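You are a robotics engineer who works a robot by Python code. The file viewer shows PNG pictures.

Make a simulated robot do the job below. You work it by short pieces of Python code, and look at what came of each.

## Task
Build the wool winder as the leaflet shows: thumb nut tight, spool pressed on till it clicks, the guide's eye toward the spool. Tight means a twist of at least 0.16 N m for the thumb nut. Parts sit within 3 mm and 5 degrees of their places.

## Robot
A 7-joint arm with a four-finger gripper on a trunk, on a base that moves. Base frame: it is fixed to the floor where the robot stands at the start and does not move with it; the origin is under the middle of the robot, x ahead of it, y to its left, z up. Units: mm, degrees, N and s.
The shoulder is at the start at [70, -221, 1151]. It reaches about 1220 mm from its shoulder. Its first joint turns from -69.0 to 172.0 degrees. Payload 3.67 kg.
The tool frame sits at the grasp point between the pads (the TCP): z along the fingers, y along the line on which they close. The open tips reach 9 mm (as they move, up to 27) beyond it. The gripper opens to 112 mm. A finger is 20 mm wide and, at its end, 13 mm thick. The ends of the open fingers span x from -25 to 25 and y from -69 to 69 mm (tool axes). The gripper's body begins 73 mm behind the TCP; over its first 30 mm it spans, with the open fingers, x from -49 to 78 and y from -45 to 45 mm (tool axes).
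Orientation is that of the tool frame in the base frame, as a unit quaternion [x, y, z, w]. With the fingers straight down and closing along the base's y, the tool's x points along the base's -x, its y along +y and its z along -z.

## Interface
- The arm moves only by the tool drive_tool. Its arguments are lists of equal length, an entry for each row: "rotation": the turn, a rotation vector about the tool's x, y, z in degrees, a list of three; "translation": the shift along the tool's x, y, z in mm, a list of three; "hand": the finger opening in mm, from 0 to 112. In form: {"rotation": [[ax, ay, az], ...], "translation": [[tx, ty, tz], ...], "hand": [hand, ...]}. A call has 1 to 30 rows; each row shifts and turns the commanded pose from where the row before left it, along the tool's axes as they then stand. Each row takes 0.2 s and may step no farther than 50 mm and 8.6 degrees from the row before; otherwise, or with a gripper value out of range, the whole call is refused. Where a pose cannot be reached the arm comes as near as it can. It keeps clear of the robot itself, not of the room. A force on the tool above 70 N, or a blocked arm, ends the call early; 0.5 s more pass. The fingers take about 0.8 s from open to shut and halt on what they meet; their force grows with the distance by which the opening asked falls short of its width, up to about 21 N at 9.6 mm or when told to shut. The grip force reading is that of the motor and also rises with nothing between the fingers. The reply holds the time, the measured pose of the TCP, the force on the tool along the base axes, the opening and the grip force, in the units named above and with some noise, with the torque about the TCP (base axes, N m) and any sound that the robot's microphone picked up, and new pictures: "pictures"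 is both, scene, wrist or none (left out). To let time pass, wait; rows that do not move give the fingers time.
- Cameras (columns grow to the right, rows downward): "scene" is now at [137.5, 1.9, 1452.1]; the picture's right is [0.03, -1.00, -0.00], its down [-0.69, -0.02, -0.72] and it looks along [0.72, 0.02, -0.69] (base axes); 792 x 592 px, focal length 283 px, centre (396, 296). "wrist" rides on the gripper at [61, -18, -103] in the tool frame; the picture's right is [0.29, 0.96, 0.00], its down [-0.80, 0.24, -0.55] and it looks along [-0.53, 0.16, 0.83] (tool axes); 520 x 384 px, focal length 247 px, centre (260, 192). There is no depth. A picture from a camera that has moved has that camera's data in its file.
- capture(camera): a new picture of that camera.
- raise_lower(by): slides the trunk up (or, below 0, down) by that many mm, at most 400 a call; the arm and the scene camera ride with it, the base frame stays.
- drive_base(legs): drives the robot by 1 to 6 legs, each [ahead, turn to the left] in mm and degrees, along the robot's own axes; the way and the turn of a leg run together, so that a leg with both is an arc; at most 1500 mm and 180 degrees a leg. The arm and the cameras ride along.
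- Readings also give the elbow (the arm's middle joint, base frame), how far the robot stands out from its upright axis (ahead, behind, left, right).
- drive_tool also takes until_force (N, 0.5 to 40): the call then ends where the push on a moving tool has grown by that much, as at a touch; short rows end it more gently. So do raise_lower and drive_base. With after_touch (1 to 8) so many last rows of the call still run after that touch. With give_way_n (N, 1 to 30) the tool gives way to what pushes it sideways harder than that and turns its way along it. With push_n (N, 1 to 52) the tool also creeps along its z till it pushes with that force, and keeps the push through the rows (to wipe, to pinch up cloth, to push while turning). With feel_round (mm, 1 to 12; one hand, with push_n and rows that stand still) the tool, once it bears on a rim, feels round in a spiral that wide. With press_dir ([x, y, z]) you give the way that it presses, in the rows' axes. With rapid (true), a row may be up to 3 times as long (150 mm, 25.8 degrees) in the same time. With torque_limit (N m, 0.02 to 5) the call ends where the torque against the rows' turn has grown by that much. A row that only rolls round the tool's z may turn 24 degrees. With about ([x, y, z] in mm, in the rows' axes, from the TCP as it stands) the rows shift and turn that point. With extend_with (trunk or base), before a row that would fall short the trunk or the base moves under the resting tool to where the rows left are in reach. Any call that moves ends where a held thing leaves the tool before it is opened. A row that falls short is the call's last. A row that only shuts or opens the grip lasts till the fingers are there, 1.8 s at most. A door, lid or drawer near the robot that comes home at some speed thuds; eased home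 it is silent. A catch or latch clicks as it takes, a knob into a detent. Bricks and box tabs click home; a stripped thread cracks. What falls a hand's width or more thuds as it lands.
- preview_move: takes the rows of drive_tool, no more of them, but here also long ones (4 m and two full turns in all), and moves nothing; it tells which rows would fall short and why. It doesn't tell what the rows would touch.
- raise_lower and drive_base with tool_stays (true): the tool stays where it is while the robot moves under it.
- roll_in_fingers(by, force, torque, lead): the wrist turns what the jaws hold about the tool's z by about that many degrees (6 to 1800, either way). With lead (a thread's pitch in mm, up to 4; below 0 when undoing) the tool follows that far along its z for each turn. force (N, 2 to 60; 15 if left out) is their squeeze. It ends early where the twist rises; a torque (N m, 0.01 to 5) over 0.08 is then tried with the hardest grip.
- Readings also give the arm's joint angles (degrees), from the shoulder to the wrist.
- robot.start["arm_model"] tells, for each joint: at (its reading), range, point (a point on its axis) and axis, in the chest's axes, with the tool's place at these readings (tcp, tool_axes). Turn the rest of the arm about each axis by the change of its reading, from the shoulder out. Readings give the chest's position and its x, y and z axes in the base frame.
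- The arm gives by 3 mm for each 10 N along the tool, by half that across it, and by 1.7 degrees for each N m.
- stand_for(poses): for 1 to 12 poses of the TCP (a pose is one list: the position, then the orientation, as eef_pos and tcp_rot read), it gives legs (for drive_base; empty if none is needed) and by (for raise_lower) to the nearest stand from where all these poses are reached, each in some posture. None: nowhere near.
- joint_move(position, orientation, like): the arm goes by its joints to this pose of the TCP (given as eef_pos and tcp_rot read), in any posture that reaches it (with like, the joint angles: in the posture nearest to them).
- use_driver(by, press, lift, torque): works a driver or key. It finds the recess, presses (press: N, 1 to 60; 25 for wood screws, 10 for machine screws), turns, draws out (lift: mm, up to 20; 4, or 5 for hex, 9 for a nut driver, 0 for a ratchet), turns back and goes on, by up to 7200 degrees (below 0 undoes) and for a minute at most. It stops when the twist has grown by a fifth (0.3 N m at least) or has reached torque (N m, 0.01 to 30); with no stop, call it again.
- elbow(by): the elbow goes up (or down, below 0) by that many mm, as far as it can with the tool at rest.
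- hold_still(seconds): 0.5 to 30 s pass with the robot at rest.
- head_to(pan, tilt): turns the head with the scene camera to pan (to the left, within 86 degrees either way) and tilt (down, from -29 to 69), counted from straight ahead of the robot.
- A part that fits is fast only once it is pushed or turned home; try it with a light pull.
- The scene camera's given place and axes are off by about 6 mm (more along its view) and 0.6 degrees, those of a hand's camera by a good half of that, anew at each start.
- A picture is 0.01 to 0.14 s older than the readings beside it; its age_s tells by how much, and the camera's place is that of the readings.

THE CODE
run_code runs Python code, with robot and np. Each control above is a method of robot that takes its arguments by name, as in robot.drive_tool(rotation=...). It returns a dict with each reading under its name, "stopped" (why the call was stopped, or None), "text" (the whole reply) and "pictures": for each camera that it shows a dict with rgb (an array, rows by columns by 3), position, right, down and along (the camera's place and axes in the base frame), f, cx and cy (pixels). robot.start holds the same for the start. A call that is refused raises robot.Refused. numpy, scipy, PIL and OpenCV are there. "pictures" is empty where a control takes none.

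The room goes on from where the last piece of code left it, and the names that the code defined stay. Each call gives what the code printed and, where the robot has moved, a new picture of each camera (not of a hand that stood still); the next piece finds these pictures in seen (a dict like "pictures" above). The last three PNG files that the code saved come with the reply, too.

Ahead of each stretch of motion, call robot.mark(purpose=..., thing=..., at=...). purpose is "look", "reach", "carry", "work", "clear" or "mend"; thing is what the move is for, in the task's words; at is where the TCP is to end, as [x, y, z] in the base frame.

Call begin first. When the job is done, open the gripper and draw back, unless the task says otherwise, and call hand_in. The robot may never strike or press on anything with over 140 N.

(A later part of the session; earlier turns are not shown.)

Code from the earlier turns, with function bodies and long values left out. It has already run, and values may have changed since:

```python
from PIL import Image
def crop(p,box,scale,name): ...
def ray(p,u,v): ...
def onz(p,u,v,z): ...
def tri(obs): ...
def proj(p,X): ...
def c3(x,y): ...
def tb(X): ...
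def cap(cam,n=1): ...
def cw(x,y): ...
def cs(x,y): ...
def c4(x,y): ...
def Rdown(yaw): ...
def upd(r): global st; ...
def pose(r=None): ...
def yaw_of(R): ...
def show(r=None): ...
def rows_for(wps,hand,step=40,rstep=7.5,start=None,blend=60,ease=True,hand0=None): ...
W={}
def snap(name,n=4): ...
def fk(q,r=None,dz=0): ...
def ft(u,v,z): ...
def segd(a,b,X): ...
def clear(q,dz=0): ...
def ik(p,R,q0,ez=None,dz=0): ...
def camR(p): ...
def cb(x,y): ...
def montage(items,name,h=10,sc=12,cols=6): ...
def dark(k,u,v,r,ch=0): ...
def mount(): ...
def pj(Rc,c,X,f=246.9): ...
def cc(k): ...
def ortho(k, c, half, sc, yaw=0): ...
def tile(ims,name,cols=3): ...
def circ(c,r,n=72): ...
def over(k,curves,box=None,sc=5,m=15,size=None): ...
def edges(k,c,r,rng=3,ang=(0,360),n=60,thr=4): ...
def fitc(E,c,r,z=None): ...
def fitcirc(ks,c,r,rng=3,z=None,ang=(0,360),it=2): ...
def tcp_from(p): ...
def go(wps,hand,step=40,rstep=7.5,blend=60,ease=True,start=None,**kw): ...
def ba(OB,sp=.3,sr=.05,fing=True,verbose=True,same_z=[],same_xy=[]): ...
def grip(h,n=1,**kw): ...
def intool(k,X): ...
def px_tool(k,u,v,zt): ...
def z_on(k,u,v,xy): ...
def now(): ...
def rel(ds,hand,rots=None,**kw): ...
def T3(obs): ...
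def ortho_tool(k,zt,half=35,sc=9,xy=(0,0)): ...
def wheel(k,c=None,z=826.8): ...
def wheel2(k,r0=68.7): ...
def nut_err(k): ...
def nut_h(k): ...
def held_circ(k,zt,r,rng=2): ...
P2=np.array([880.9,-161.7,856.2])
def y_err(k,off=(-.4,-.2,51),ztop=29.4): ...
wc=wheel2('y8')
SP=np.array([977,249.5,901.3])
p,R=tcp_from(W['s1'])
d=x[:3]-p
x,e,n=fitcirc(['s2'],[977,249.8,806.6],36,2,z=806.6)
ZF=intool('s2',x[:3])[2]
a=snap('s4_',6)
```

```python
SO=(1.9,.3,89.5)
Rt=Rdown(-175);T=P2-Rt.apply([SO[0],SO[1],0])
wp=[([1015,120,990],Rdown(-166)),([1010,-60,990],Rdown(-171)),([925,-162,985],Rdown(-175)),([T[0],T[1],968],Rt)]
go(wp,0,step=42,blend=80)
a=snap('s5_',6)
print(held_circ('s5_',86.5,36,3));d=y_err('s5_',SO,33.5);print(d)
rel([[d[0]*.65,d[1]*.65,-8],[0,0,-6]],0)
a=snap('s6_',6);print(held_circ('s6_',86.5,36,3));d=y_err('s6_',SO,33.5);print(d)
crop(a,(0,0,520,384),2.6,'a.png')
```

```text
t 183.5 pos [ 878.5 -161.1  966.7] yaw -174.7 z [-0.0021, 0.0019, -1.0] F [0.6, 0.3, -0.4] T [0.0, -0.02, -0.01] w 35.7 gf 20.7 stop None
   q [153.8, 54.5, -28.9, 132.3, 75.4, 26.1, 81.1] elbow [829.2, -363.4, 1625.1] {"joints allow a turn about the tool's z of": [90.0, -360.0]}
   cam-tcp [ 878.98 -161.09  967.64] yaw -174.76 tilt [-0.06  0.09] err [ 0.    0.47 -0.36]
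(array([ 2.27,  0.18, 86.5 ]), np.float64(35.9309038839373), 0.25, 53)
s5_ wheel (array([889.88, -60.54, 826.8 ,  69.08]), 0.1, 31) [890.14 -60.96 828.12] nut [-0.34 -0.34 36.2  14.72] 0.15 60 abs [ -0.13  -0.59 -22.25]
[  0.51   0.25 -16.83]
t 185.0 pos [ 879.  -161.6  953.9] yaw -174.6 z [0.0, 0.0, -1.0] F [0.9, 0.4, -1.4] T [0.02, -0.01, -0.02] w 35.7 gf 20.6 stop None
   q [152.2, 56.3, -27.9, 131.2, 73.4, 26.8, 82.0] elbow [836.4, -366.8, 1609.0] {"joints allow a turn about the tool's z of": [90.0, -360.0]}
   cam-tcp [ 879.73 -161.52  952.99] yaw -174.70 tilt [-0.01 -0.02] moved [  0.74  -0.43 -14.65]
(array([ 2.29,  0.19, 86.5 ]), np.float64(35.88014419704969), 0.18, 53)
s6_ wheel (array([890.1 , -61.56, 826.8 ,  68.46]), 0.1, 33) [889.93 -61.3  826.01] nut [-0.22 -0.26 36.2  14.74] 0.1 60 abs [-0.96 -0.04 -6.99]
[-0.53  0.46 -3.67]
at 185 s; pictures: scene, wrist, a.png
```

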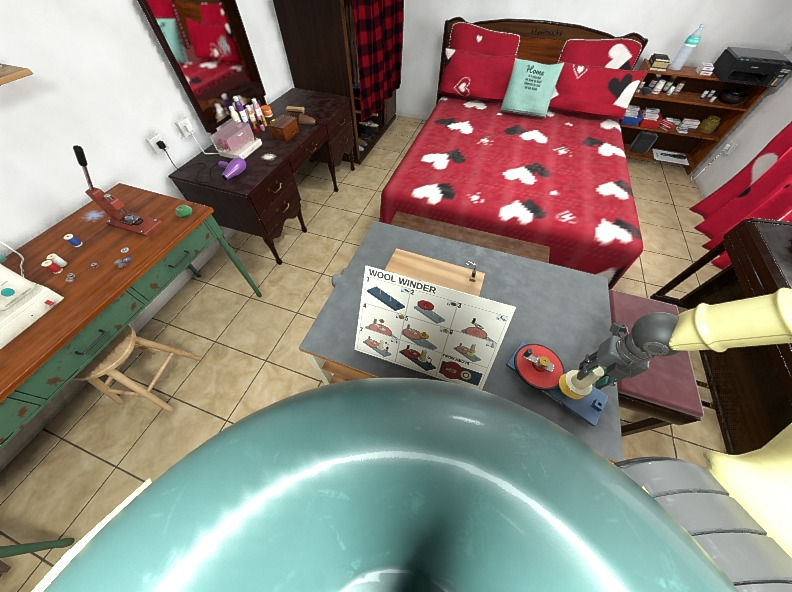

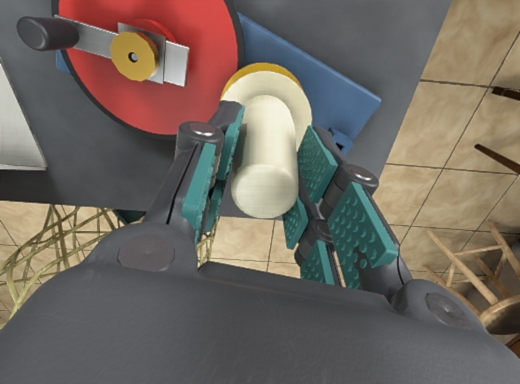

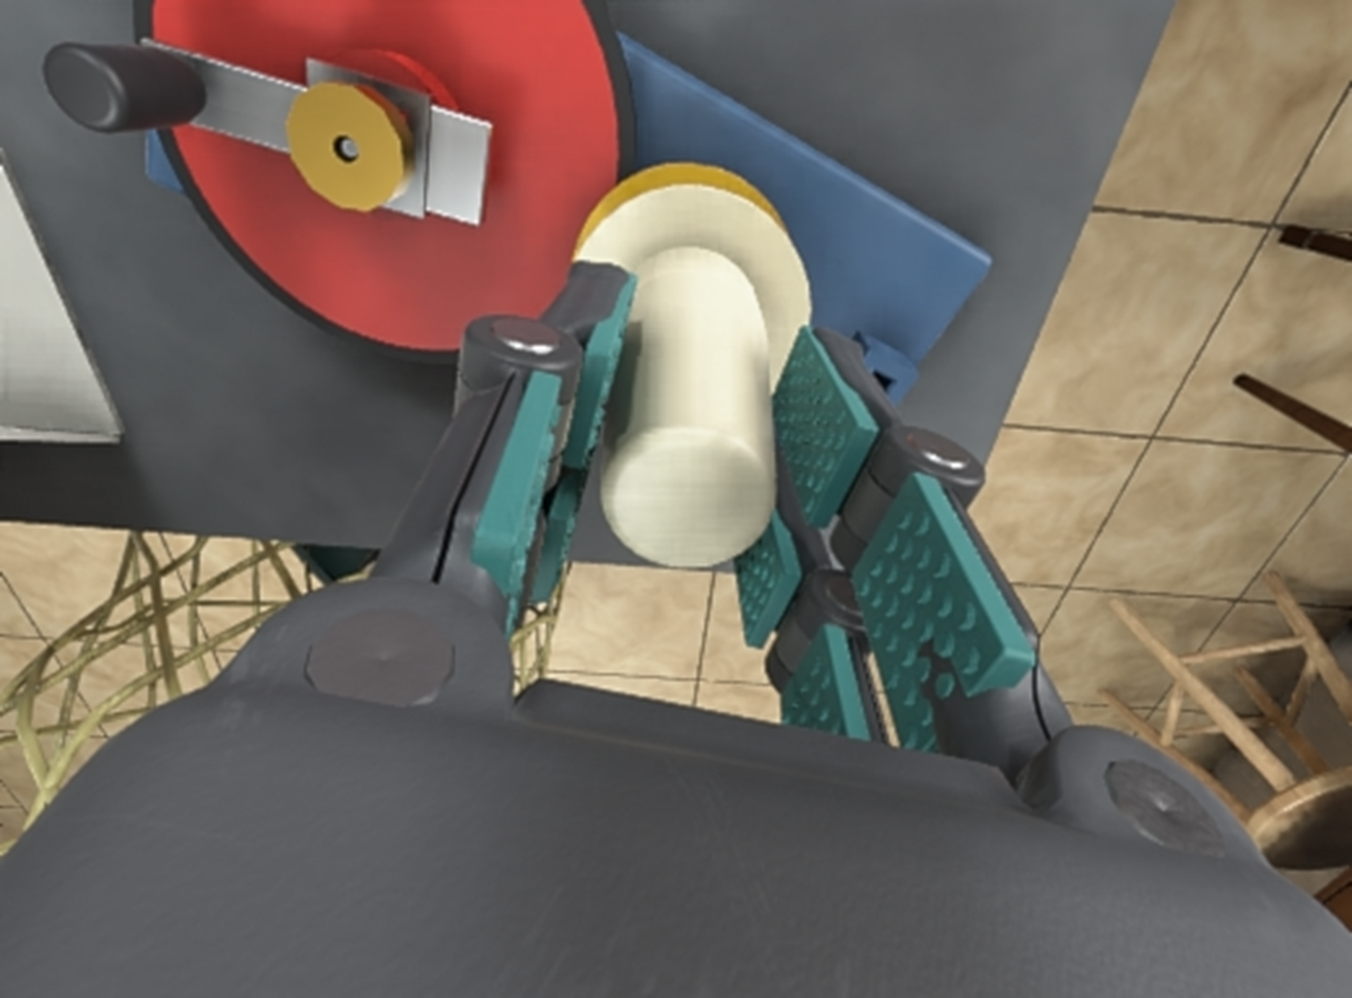

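```python
rel([[-.7,.2,-2],[0,0,-2],[0,0,-2]]+[[0,0,-4]]*4+[[0,0,-2]]*6,0,until_force=6)
a=snap('s7_',6);print(held_circ('s7_',86.5,36,2));d=y_err('s7_',SO,33.5);print(d)
```

```text
t 186.6 pos [ 879.4 -161.   945.5] yaw -174.8 z [-0.0001, 0.002, -1.0] F [0.5, 0.0, -0.7] T [0.03, 0.0, 0.01] w 35.7 gf 20.7 stop stopped in row 5: the force on the tool changed by as much as was asked; the commanded pose now lies on the row's line, as far along as the tool got
   q [151.1, 57.5, -26.9, 130.8, 72.1, 27.5, 83.0] elbow [839.3, -368.0, 1598.1] {"joints allow a turn about the tool's z of": [90.0, -360.0], 'stopped in row 5': "the force on the tool changed by as much as was asked; the commanded pose now lies on the row's line, as far along as the tool got"}
   cam-tcp [ 880.18 -160.29  945.91] yaw -174.81 tilt [-0.02  0.1 ] moved [ 0.45  1.23 -7.08]
(array([ 1.34,  0.  , 86.5 ]), np.float64(35.86716589467432), 0.24, 54)
s7_ wheel (array([889.99, -60.55, 826.8 ,  68.97]), 0.16, 31) [890.18 -60.85 827.66] nut [-0.2  -0.32 36.2  14.75] 0.1 60 abs [-1.41 -1.67 -0.35]
[-0.73 -0.72  4.62]
at 187 s; pictures: scene, wrist
```

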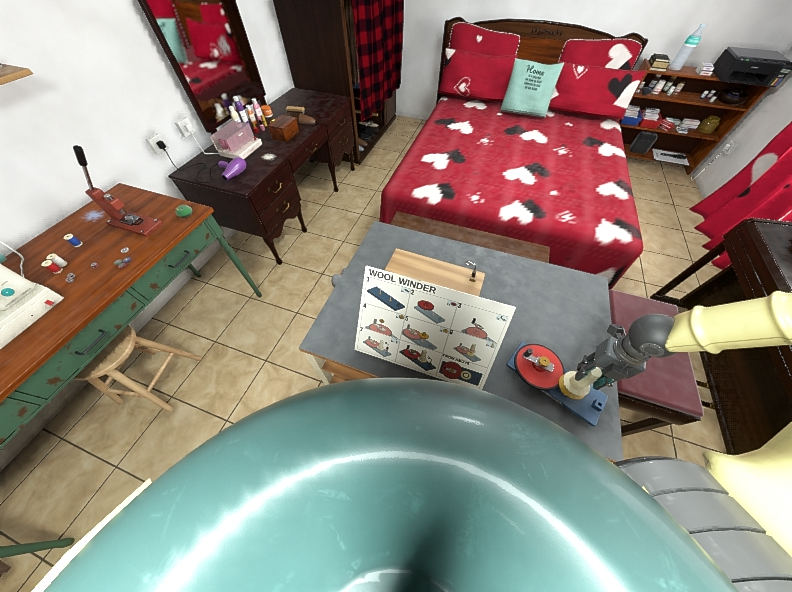

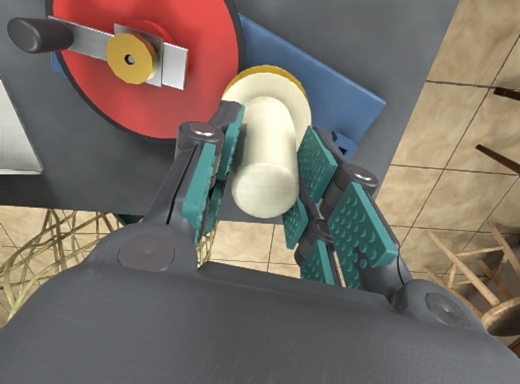

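```python
robot.mark(purpose="work",thing="spool",at=[880,-161,922])
rel([[-.2,-.4,-1.5]]+[[0,0,-2.5]]*11,0,until_force=12)
a=snap('s8_',6);print(held_circ('s8_',86.5,36,1.5),held_circ('s8_',-7.5,15.1,2));d=y_err('s8_',SO,33.5);print(d)
```

```text
t 189.3 pos [ 880.1 -161.1  925.1] yaw -174.8 z [-0.0022, 0.0039, -1.0] F [0.2, 0.4, -0.6] T [0.09, 0.0, 0.0] w 35.7 gf 20.5 stop stopped in row 11: the force on the tool changed by as much as was asked; the commanded pose now lies on the row's line, as far along as the tool got
   q [148.8, 60.3, -25.2, 129.6, 69.0, 28.8, 84.5] elbow [846.2, -382.3, 1573.1] {"joints allow a turn about the tool's z of": [90.0, -360.0], 'heard': 'snap', 'stopped in row 11': "the force on the tool changed by as much as was asked; the commanded pose now lies on the row's line, as far along as the tool got"}
   cam-tcp [ 879.21 -160.99  924.58] yaw -174.87 tilt [-0.03  0.25] moved [ -0.97  -0.7  -21.33]
(array([ 0.91,  0.31, 86.5 ]), np.float64(36.578074190485616), 0.37, 52) (array([ 0.7 ,  0.01, -7.5 ]), np.float64(14.976700392541566), 0.09, 58)
s8_ wheel (array([889.43, -60.57, 826.8 ,  68.83]), 0.1, 33) [889.52 -60.72 827.18] nut [-0.36 -0.28 36.2  14.76] 0.1 60 abs [ 0.02 -1.03 21.29]
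[ 0.03  0.05 25.77]
at 189 s; pictures: scene, wrist
```

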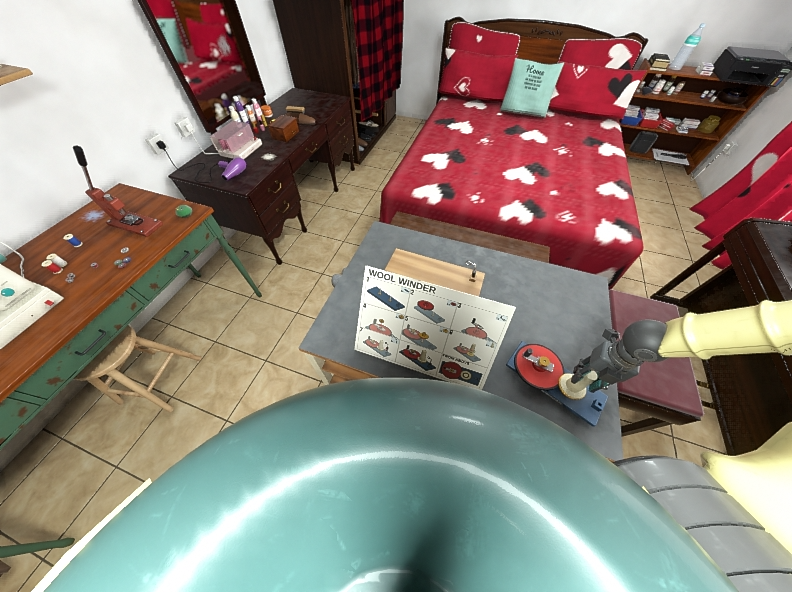

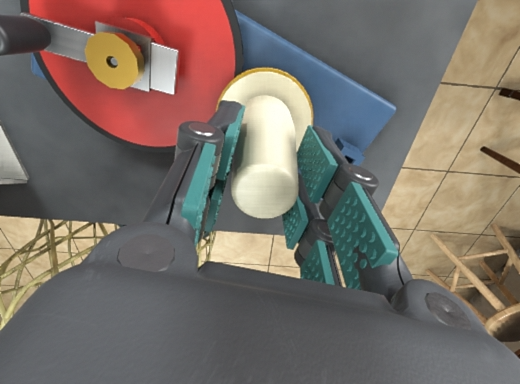

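```python
rel([[0,0,-1.5]]*6,0,until_force=20)
a=snap('s9_',6);print(held_circ('s9_',86.5,36,1),held_circ('s9_',89.5,38.3,1),held_circ('s9_',-7.5,15.1,2));d=y_err('s9_',SO,33.5);print(d)
rel([[0,0,2.5]]*2,0,until_force=5)
a=snap('s10',6);print(held_circ('s10',86.5,36,1),held_circ('s10',89.5,38.3,1),held_circ('s10',-7.5,15.1,2));d=y_err('s10',SO,33.5);print(d)
tile([Image.fromarray(W[k]['rgb']).crop((205,50,325,140)).resize((720,540),Image.LANCZOS) for k in ['s8_','s9_','s10']],'a.png',2)
```

```text
t 191.1 pos [ 879.1 -161.5  925. ] yaw -175.0 z [0.0038, 0.0042, -1.0] F [0.7, -0.1, 0.5] T [0.06, -0.1, 0.05] w 35.7 gf 20.7 stop stopped in row 6: the force on the tool changed by as much as was asked; the commanded pose now lies on the row's line, as far along as the tool got
   q [149.0, 60.6, -25.3, 129.6, 68.2, 29.0, 85.1] elbow [845.4, -383.7, 1573.1] {"joints allow a turn about the tool's z of": [90.0, -360.0], 'stopped in row 6': "the force on the tool changed by as much as was asked; the commanded pose now lies on the row's line, as far along as the tool got"}
   cam-tcp [ 879.97 -161.34  923.98] yaw -174.81 tilt [0.27 0.23] moved [ 0.77 -0.35 -0.6 ]
(array([ 0.68,  0.05, 86.5 ]), np.float64(36.29967717774999), 0.14, 49) (array([ 0.62, -0.09, 89.5 ]), np.float64(38.44724377966909), 0.26, 54) (array([ 0.72,  0.11, -7.5 ]), np.float64(14.998496746542688), 0.1, 58)
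s9_ wheel (array([889.88, -61.06, 826.8 ,  68.6 ]), 0.09, 30) [889.81 -60.94 826.5 ] nut [-0.21 -0.21 36.2  14.77] 0.1 60 abs [-1.77 -0.65 22.05]
[-1.46  0.2  25.85]
t 191.8 pos [ 878.8 -160.2  927.9] yaw -175.0 z [0.0018, 0.0041, -1.0] F [-0.3, 0.5, -1.2] T [-0.01, -0.01, 0.0] w 35.7 gf 20.1 stop None
   q [149.4, 59.9, -25.7, 129.9, 69.0, 28.6, 84.8] elbow [843.4, -382.1, 1575.1] {"joints allow a turn about the tool's z of": [90.0, -360.0]}
   cam-tcp [ 879.63 -160.93  929.15] yaw -174.91 tilt [0.13 0.14] moved [-0.35  0.41  5.17]
(array([ 0.57,  0.04, 86.5 ]), np.float64(36.38808111832277), 0.18, 51) (array([ 0.51, -0.03, 89.5 ]), np.float64(38.52821088327566), 0.25, 51) (array([ 0.72,  0.11, -7.5 ]), np.float64(15.027248525088778), 0.08, 58)
s10 wheel (array([889.42, -61.38, 826.8 ,  68.92]), 0.06, 33) [889.57 -61.62 827.46] nut [-0.05 -0.04 36.2  14.74] 0.1 60 abs [-1.15 -0.53 16.12]
[-1.07 -0.35 20.88]
at 192 s; pictures: scene, wrist, a.png
```

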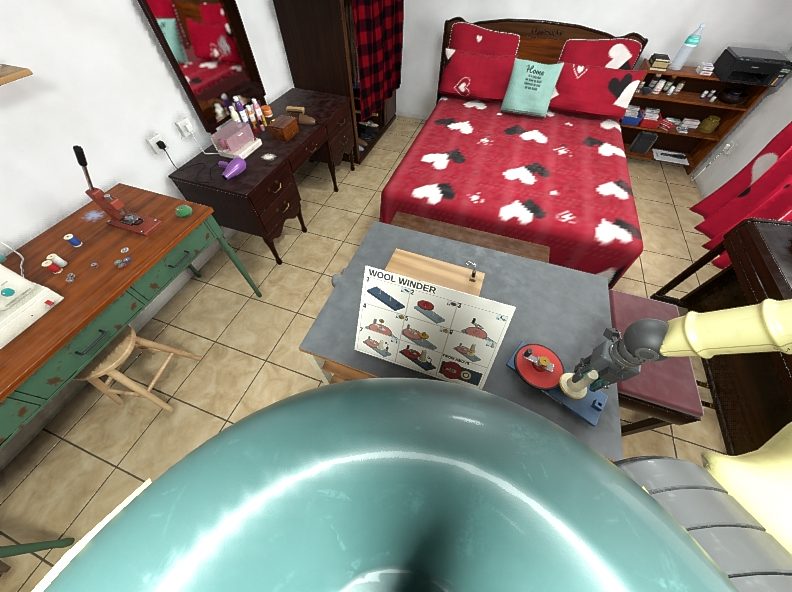

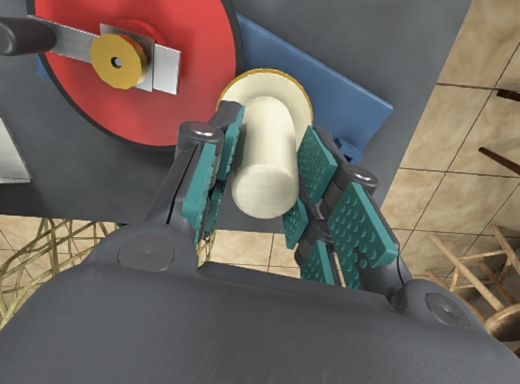

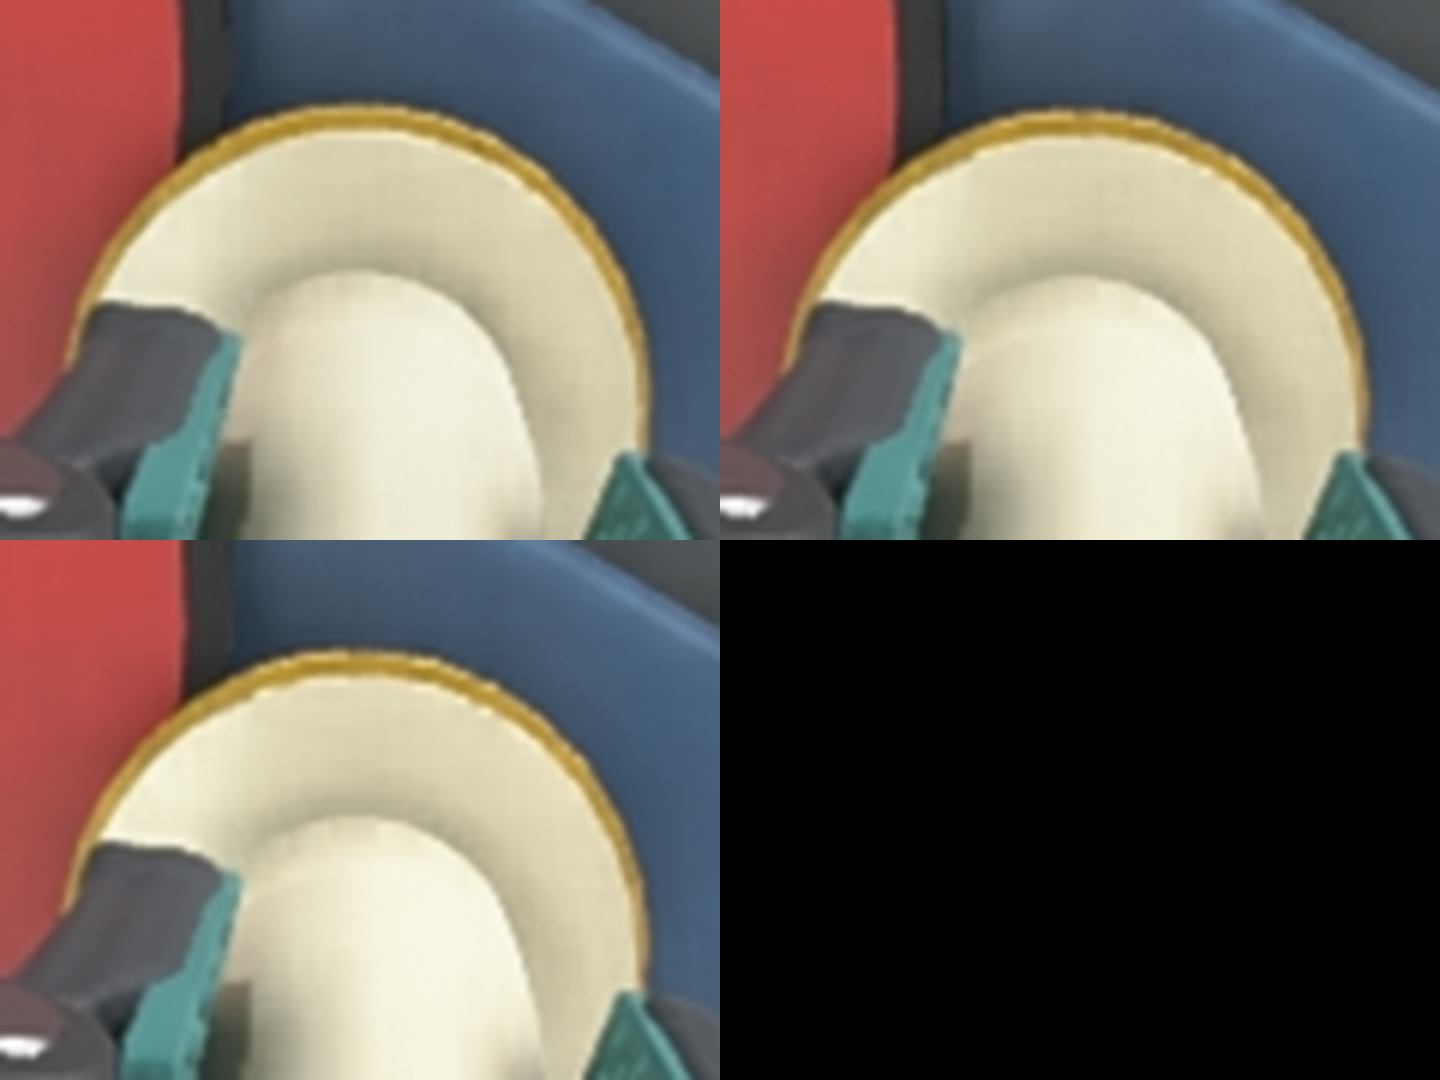

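```python
rel([[0,0,-1.5]]*6,0,until_force=8)
a=snap('s11',4);print(y_err('s11',SO,33.5))
robot.mark(purpose="clear",thing="spool",at=[881,-161,990])
grip(52)
rel([[0,0,14],[0,0,30],[0,0,20]],52)
a=snap('s12',6)
crop(a,(40,0,420,260),3.4,'a.png')
G0=np.array([1086.5,274.4,853.3])
tile([ortho(k,G0,20,9,16.3) for k in ['p1','p2','n1','n2','n3','y1']]+[ortho(k,[1083,288,888],30,6,16.3) for k in ['p1','p2','n1','n2']],'b.png',4)
tile([Image.fromarray(W[k]['rgb']).crop(b).resize((600,600),Image.LANCZOS) for k,b in [('y1',(460,220,520,280)),('n3',(195,185,275,265)),('n2',(195,155,315,275)),('p6',(0,85,70,155))]],'c.png',2)
```

```text
t 193.6 pos [ 878.5 -161.6  924.4] yaw -175.0 z [0.0039, 0.0022, -1.0] F [0.4, -0.8, 2.2] T [-0.01, -0.07, 0.03] w 35.7 gf 20.8 stop stopped in row 6: the force on the tool changed by as much as was asked; the commanded pose now lies on the row's line, as far along as the tool got
   q [148.8, 60.5, -25.2, 129.6, 68.2, 29.0, 85.1] elbow [847.2, -380.9, 1570.3] {"joints allow a turn about the tool's z of": [90.0, -360.0], 'stopped in row 6': "the force on the tool changed by as much as was asked; the commanded pose now lies on the row's line, as far along as the tool got"}
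   cam-tcp [ 879.01 -160.92  924.45] yaw -174.85 tilt [0.22 0.12] moved [-0.61  0.01 -4.7 ]
s11 wheel (array([888.59, -60.15, 826.8 ,  68.9 ]), 0.1, 32) [888.73 -60.37 827.37] nut [-0.23 -0.26 36.2  14.76] 0.11 60 abs [-0.55 -1.07 21.22]
[-1.33  0.36 25.89]
t 194.7 pos [ 879.8 -160.8  924.8] yaw -175.0 z [0.0019, 0.0021, -1.0] F [0.1, -0.5, 0.5] T [-0.03, -0.03, -0.04] w 52.3 gf 0.0 stop None
   q [148.8, 60.5, -25.1, 129.7, 68.2, 29.1, 85.2] elbow [847.2, -380.9, 1570.3] {'mean force': [0.05, -0.06, 0.69], "joints allow a turn about the tool's z of": [90.0, -360.0]}
t 195.8 pos [ 879.2 -160.2  988.4] yaw -175.0 z [0.0039, 0.0022, -1.0] F [-0.2, -0.1, 1.0] T [-0.04, 0.0, -0.01] w 52.3 gf 0.0 stop None
   q [154.1, 49.9, -30.2, 133.3, 78.1, 22.4, 80.3] elbow [827.2, -332.9, 1655.8] {"joints allow a turn about the tool's z of": [100.0, -360.0]}
   cam-tcp [ 880.3  -159.63  989.38] yaw -174.90 tilt [0.3  0.05] moved [ 0.57  0.66 65.11]
at 196 s; pictures: scene, wrist, a.png, b.png, c.png
```

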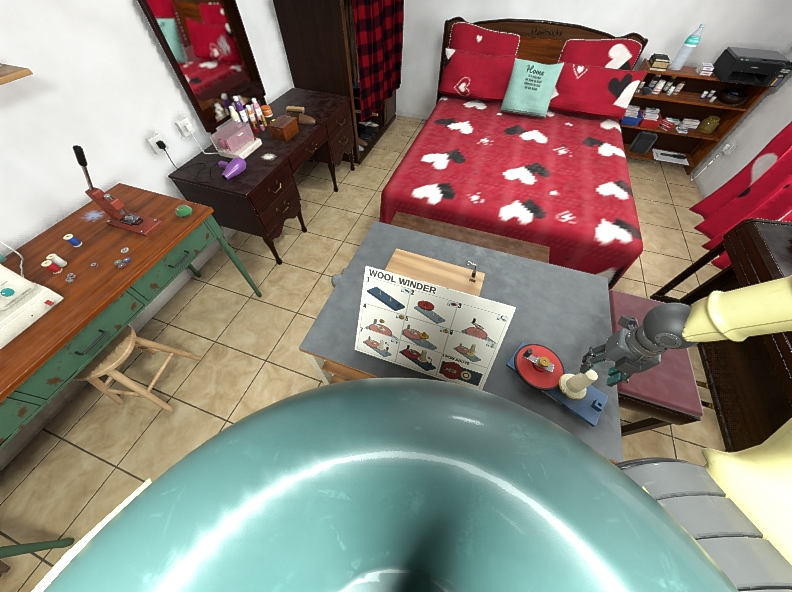

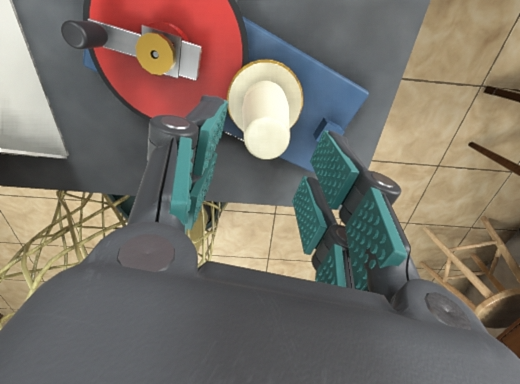

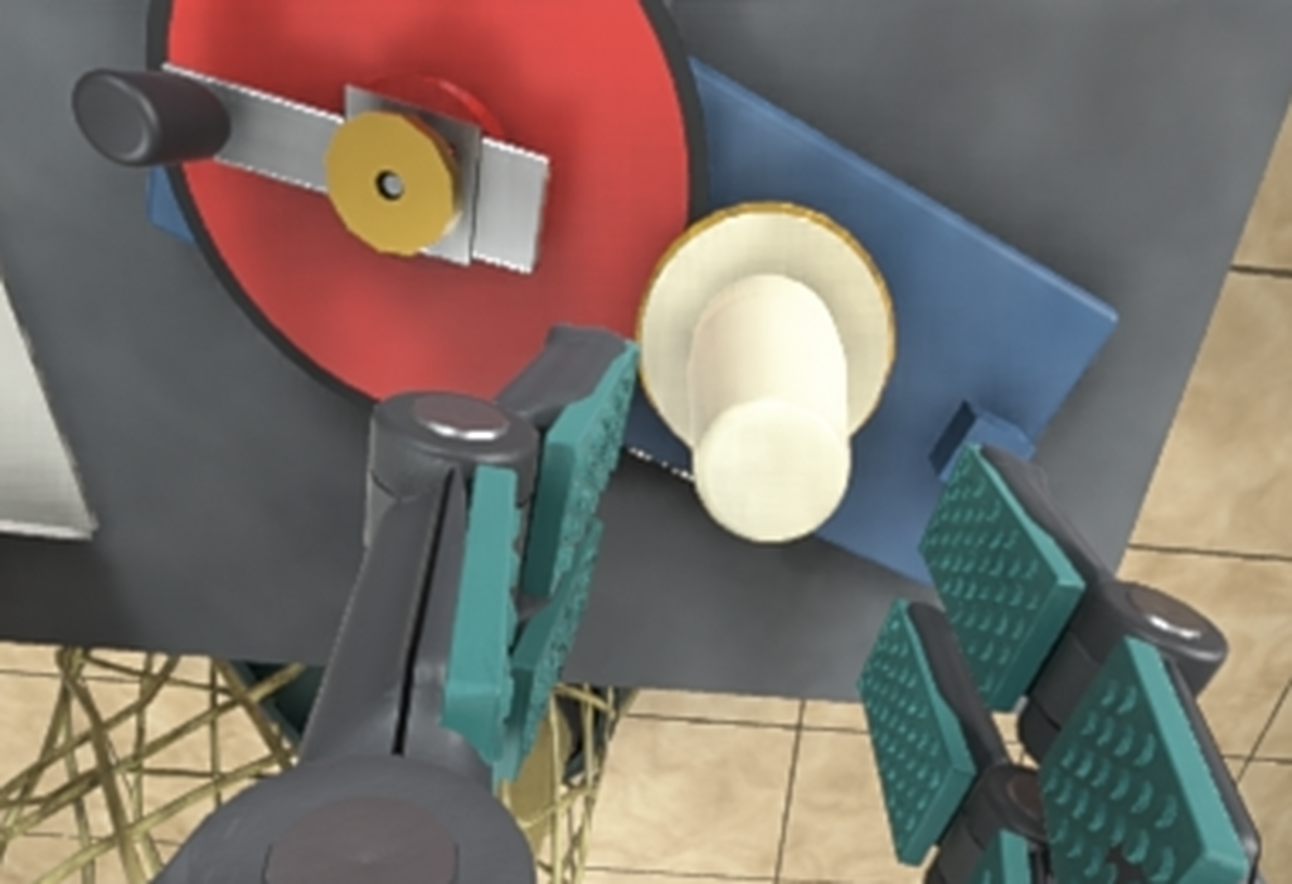

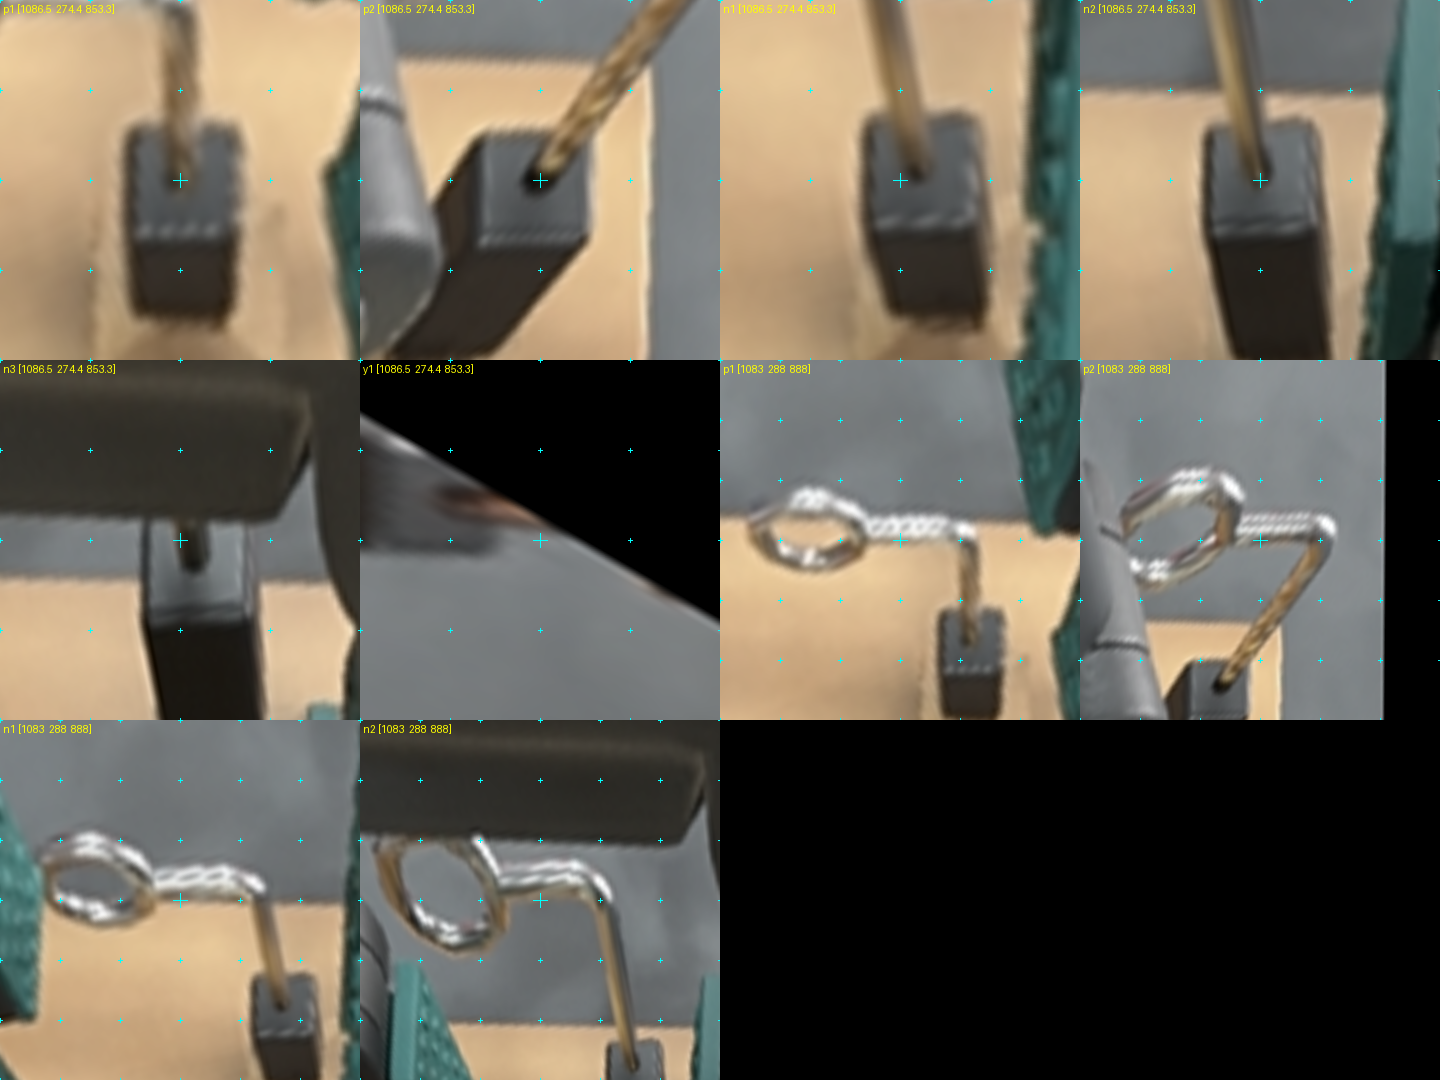

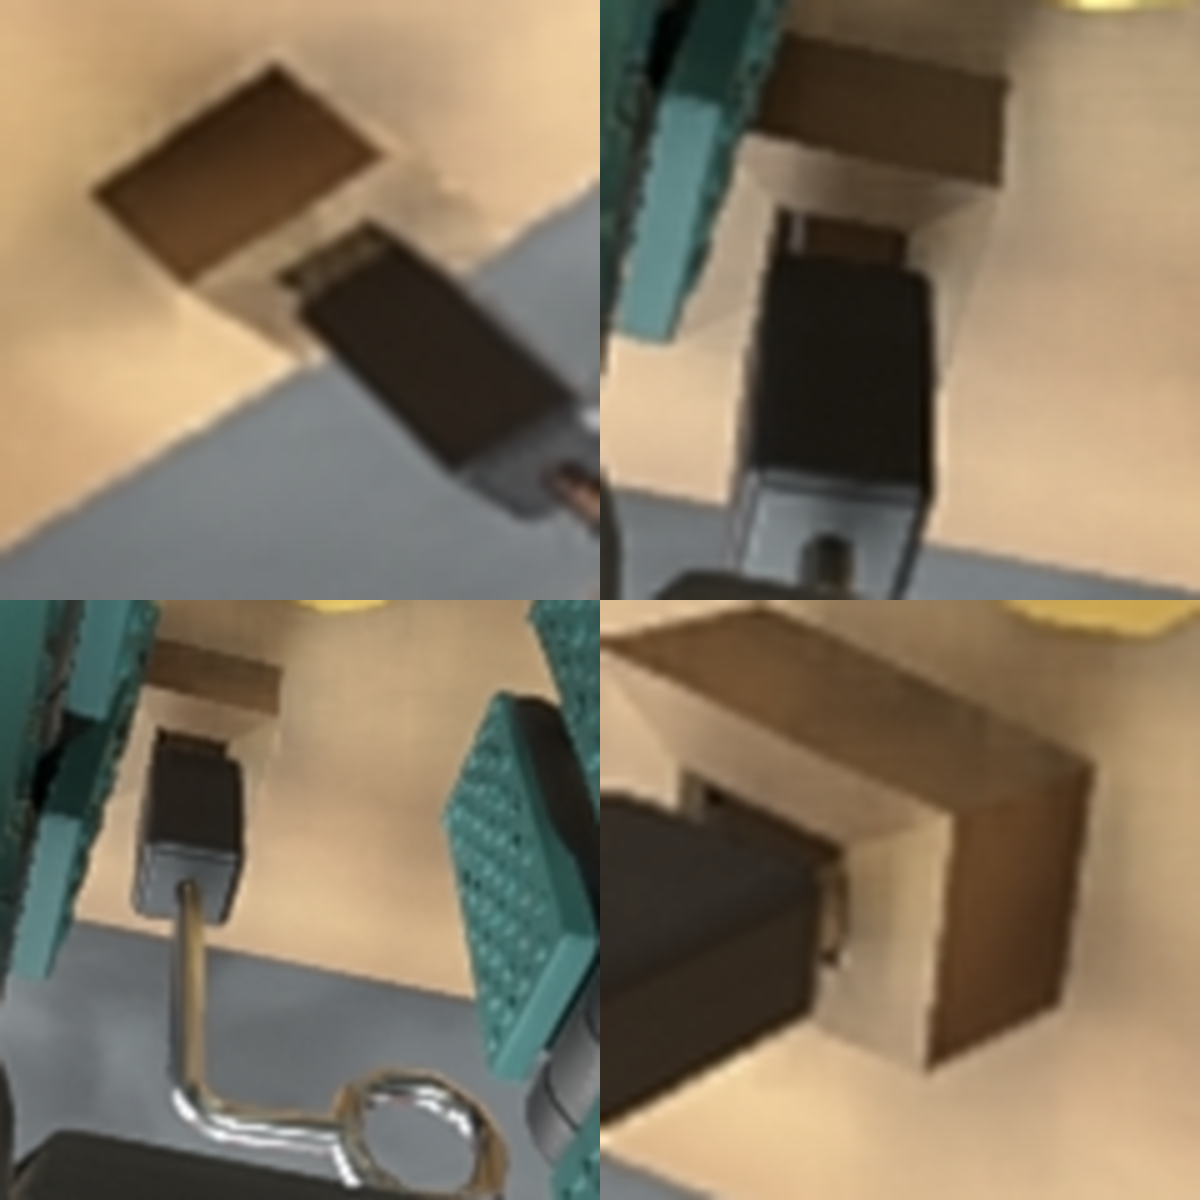

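```python
Rg=Rdown(-72);TG=G0-Rg.apply([15,0,0])
robot.mark(purpose="reach",thing="guide",at=[TG[0],TG[1],864])
go([([1020,-60,992],Rdown(-135)),([1085,200,975],Rdown(-82)),([TG[0],TG[1],945],Rg)],34,step=45,blend=70)
a=snap('g1',6)
crop(a,(0,0,520,384),2.6,'a.png')
tile([ortho('g1',G0,20,14,-72),ortho('g1',[G0[0],G0[1],821],20,14,-72),ortho('g1',[G0[0],G0[1],888],40,7,-72)],'b.png',2)
```

```text
t 199.5 pos [1090.   259.7  942.9] yaw -71.8 z [-0.0051, -0.0037, -1.0] F [-0.6, 0.2, -0.4] T [-0.02, -0.01, 0.02] w 34.6 gf 0.1 stop None
   q [108.4, 33.3, 32.1, 88.8, 113.4, 45.4, -34.8] elbow [961.7, -66.2, 1492.9] {"joints allow a turn about the tool's z of": [230.0, -140.0]}
   cam-tcp [1088.98  259.56  943.06] yaw -71.79 tilt [-0.22 -0.13] err [-2.16 -0.57 -1.94]
at 199 s; pictures: scene, wrist, a.png, b.png
```

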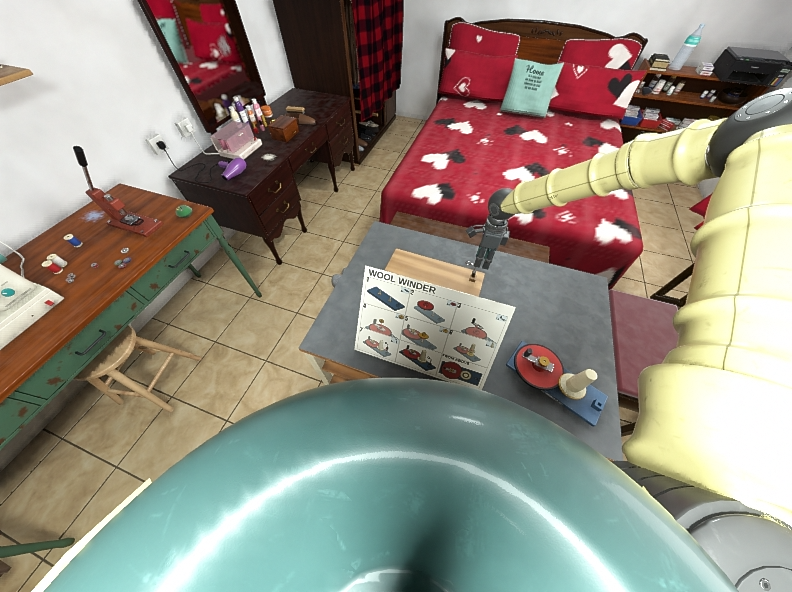

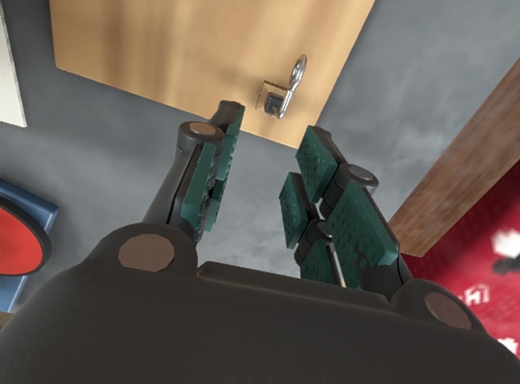

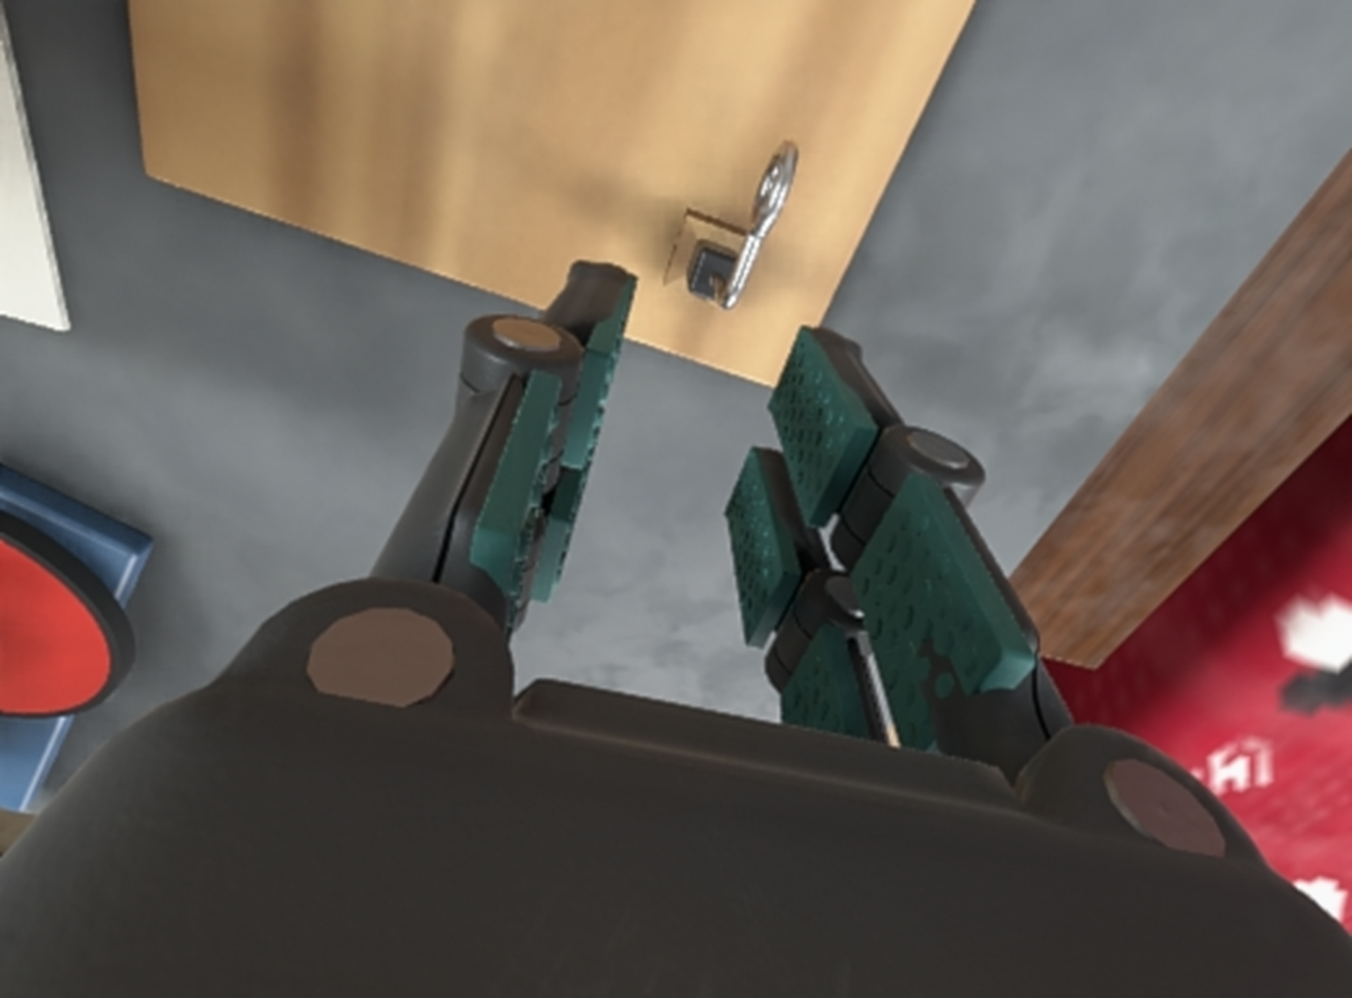

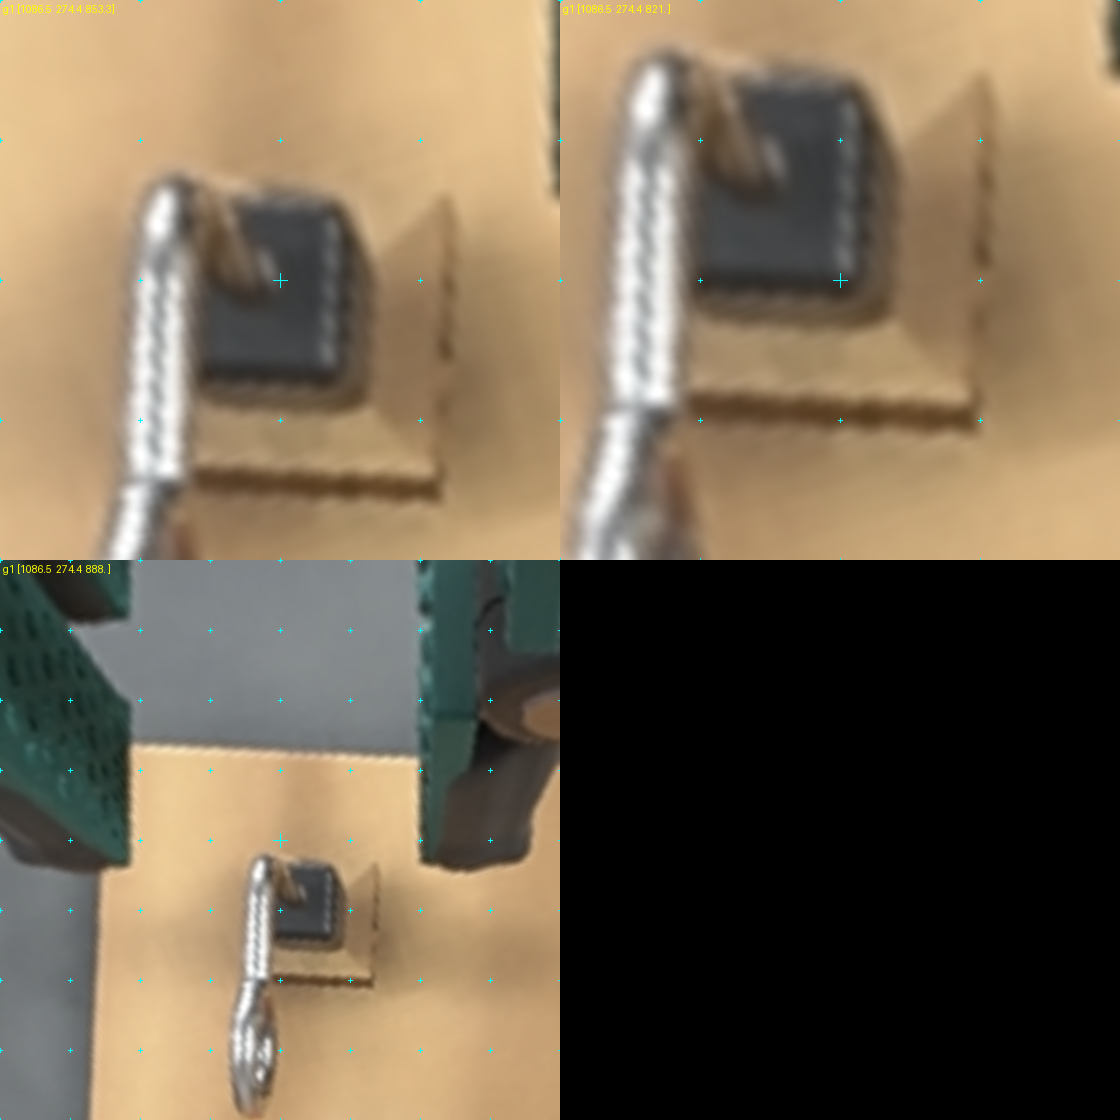

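```python
p,R=tcp_from(W['g1']);d=np.array([1092.5,260.5,863])-p;print(d)
rel([[d[0]*.75,d[1]*.7,-18],[0,0,-26],[0,0,-24],[0,0,d[2]+68]],26,rots=[[0,0,-1.8],[0,0,0],[0,0,0],[0,0,0]])
a=snap('g2',6)
crop(a,(170,0,400,230),5,'a.png')
tile([ortho_tool('g2',10,20,14,(15,0)),ortho_tool('g2',42,20,14,(15,0))],'b.png',2)
```

```text
[  3.87   0.99 -80.12]
t 200.8 pos [1091.3  258.5  862.2] yaw -73.5 z [-0.004, -0.002, -1.0] F [-0.3, -0.1, -0.6] T [-0.01, 0.04, -0.03] w 26.7 gf 0.1 stop None
   q [100.8, 31.5, 32.6, 83.5, 112.2, 41.4, -33.8] elbow [963.3, -39.7, 1440.3] {"joints allow a turn about the tool's z of": [230.0, -140.0]}
   cam-tcp [1092.04  259.34  862.06] yaw -73.54 tilt [-0.3  -0.09] moved [  3.06  -0.22 -81.  ]
at 201 s; pictures: scene, wrist, a.png, b.png
```

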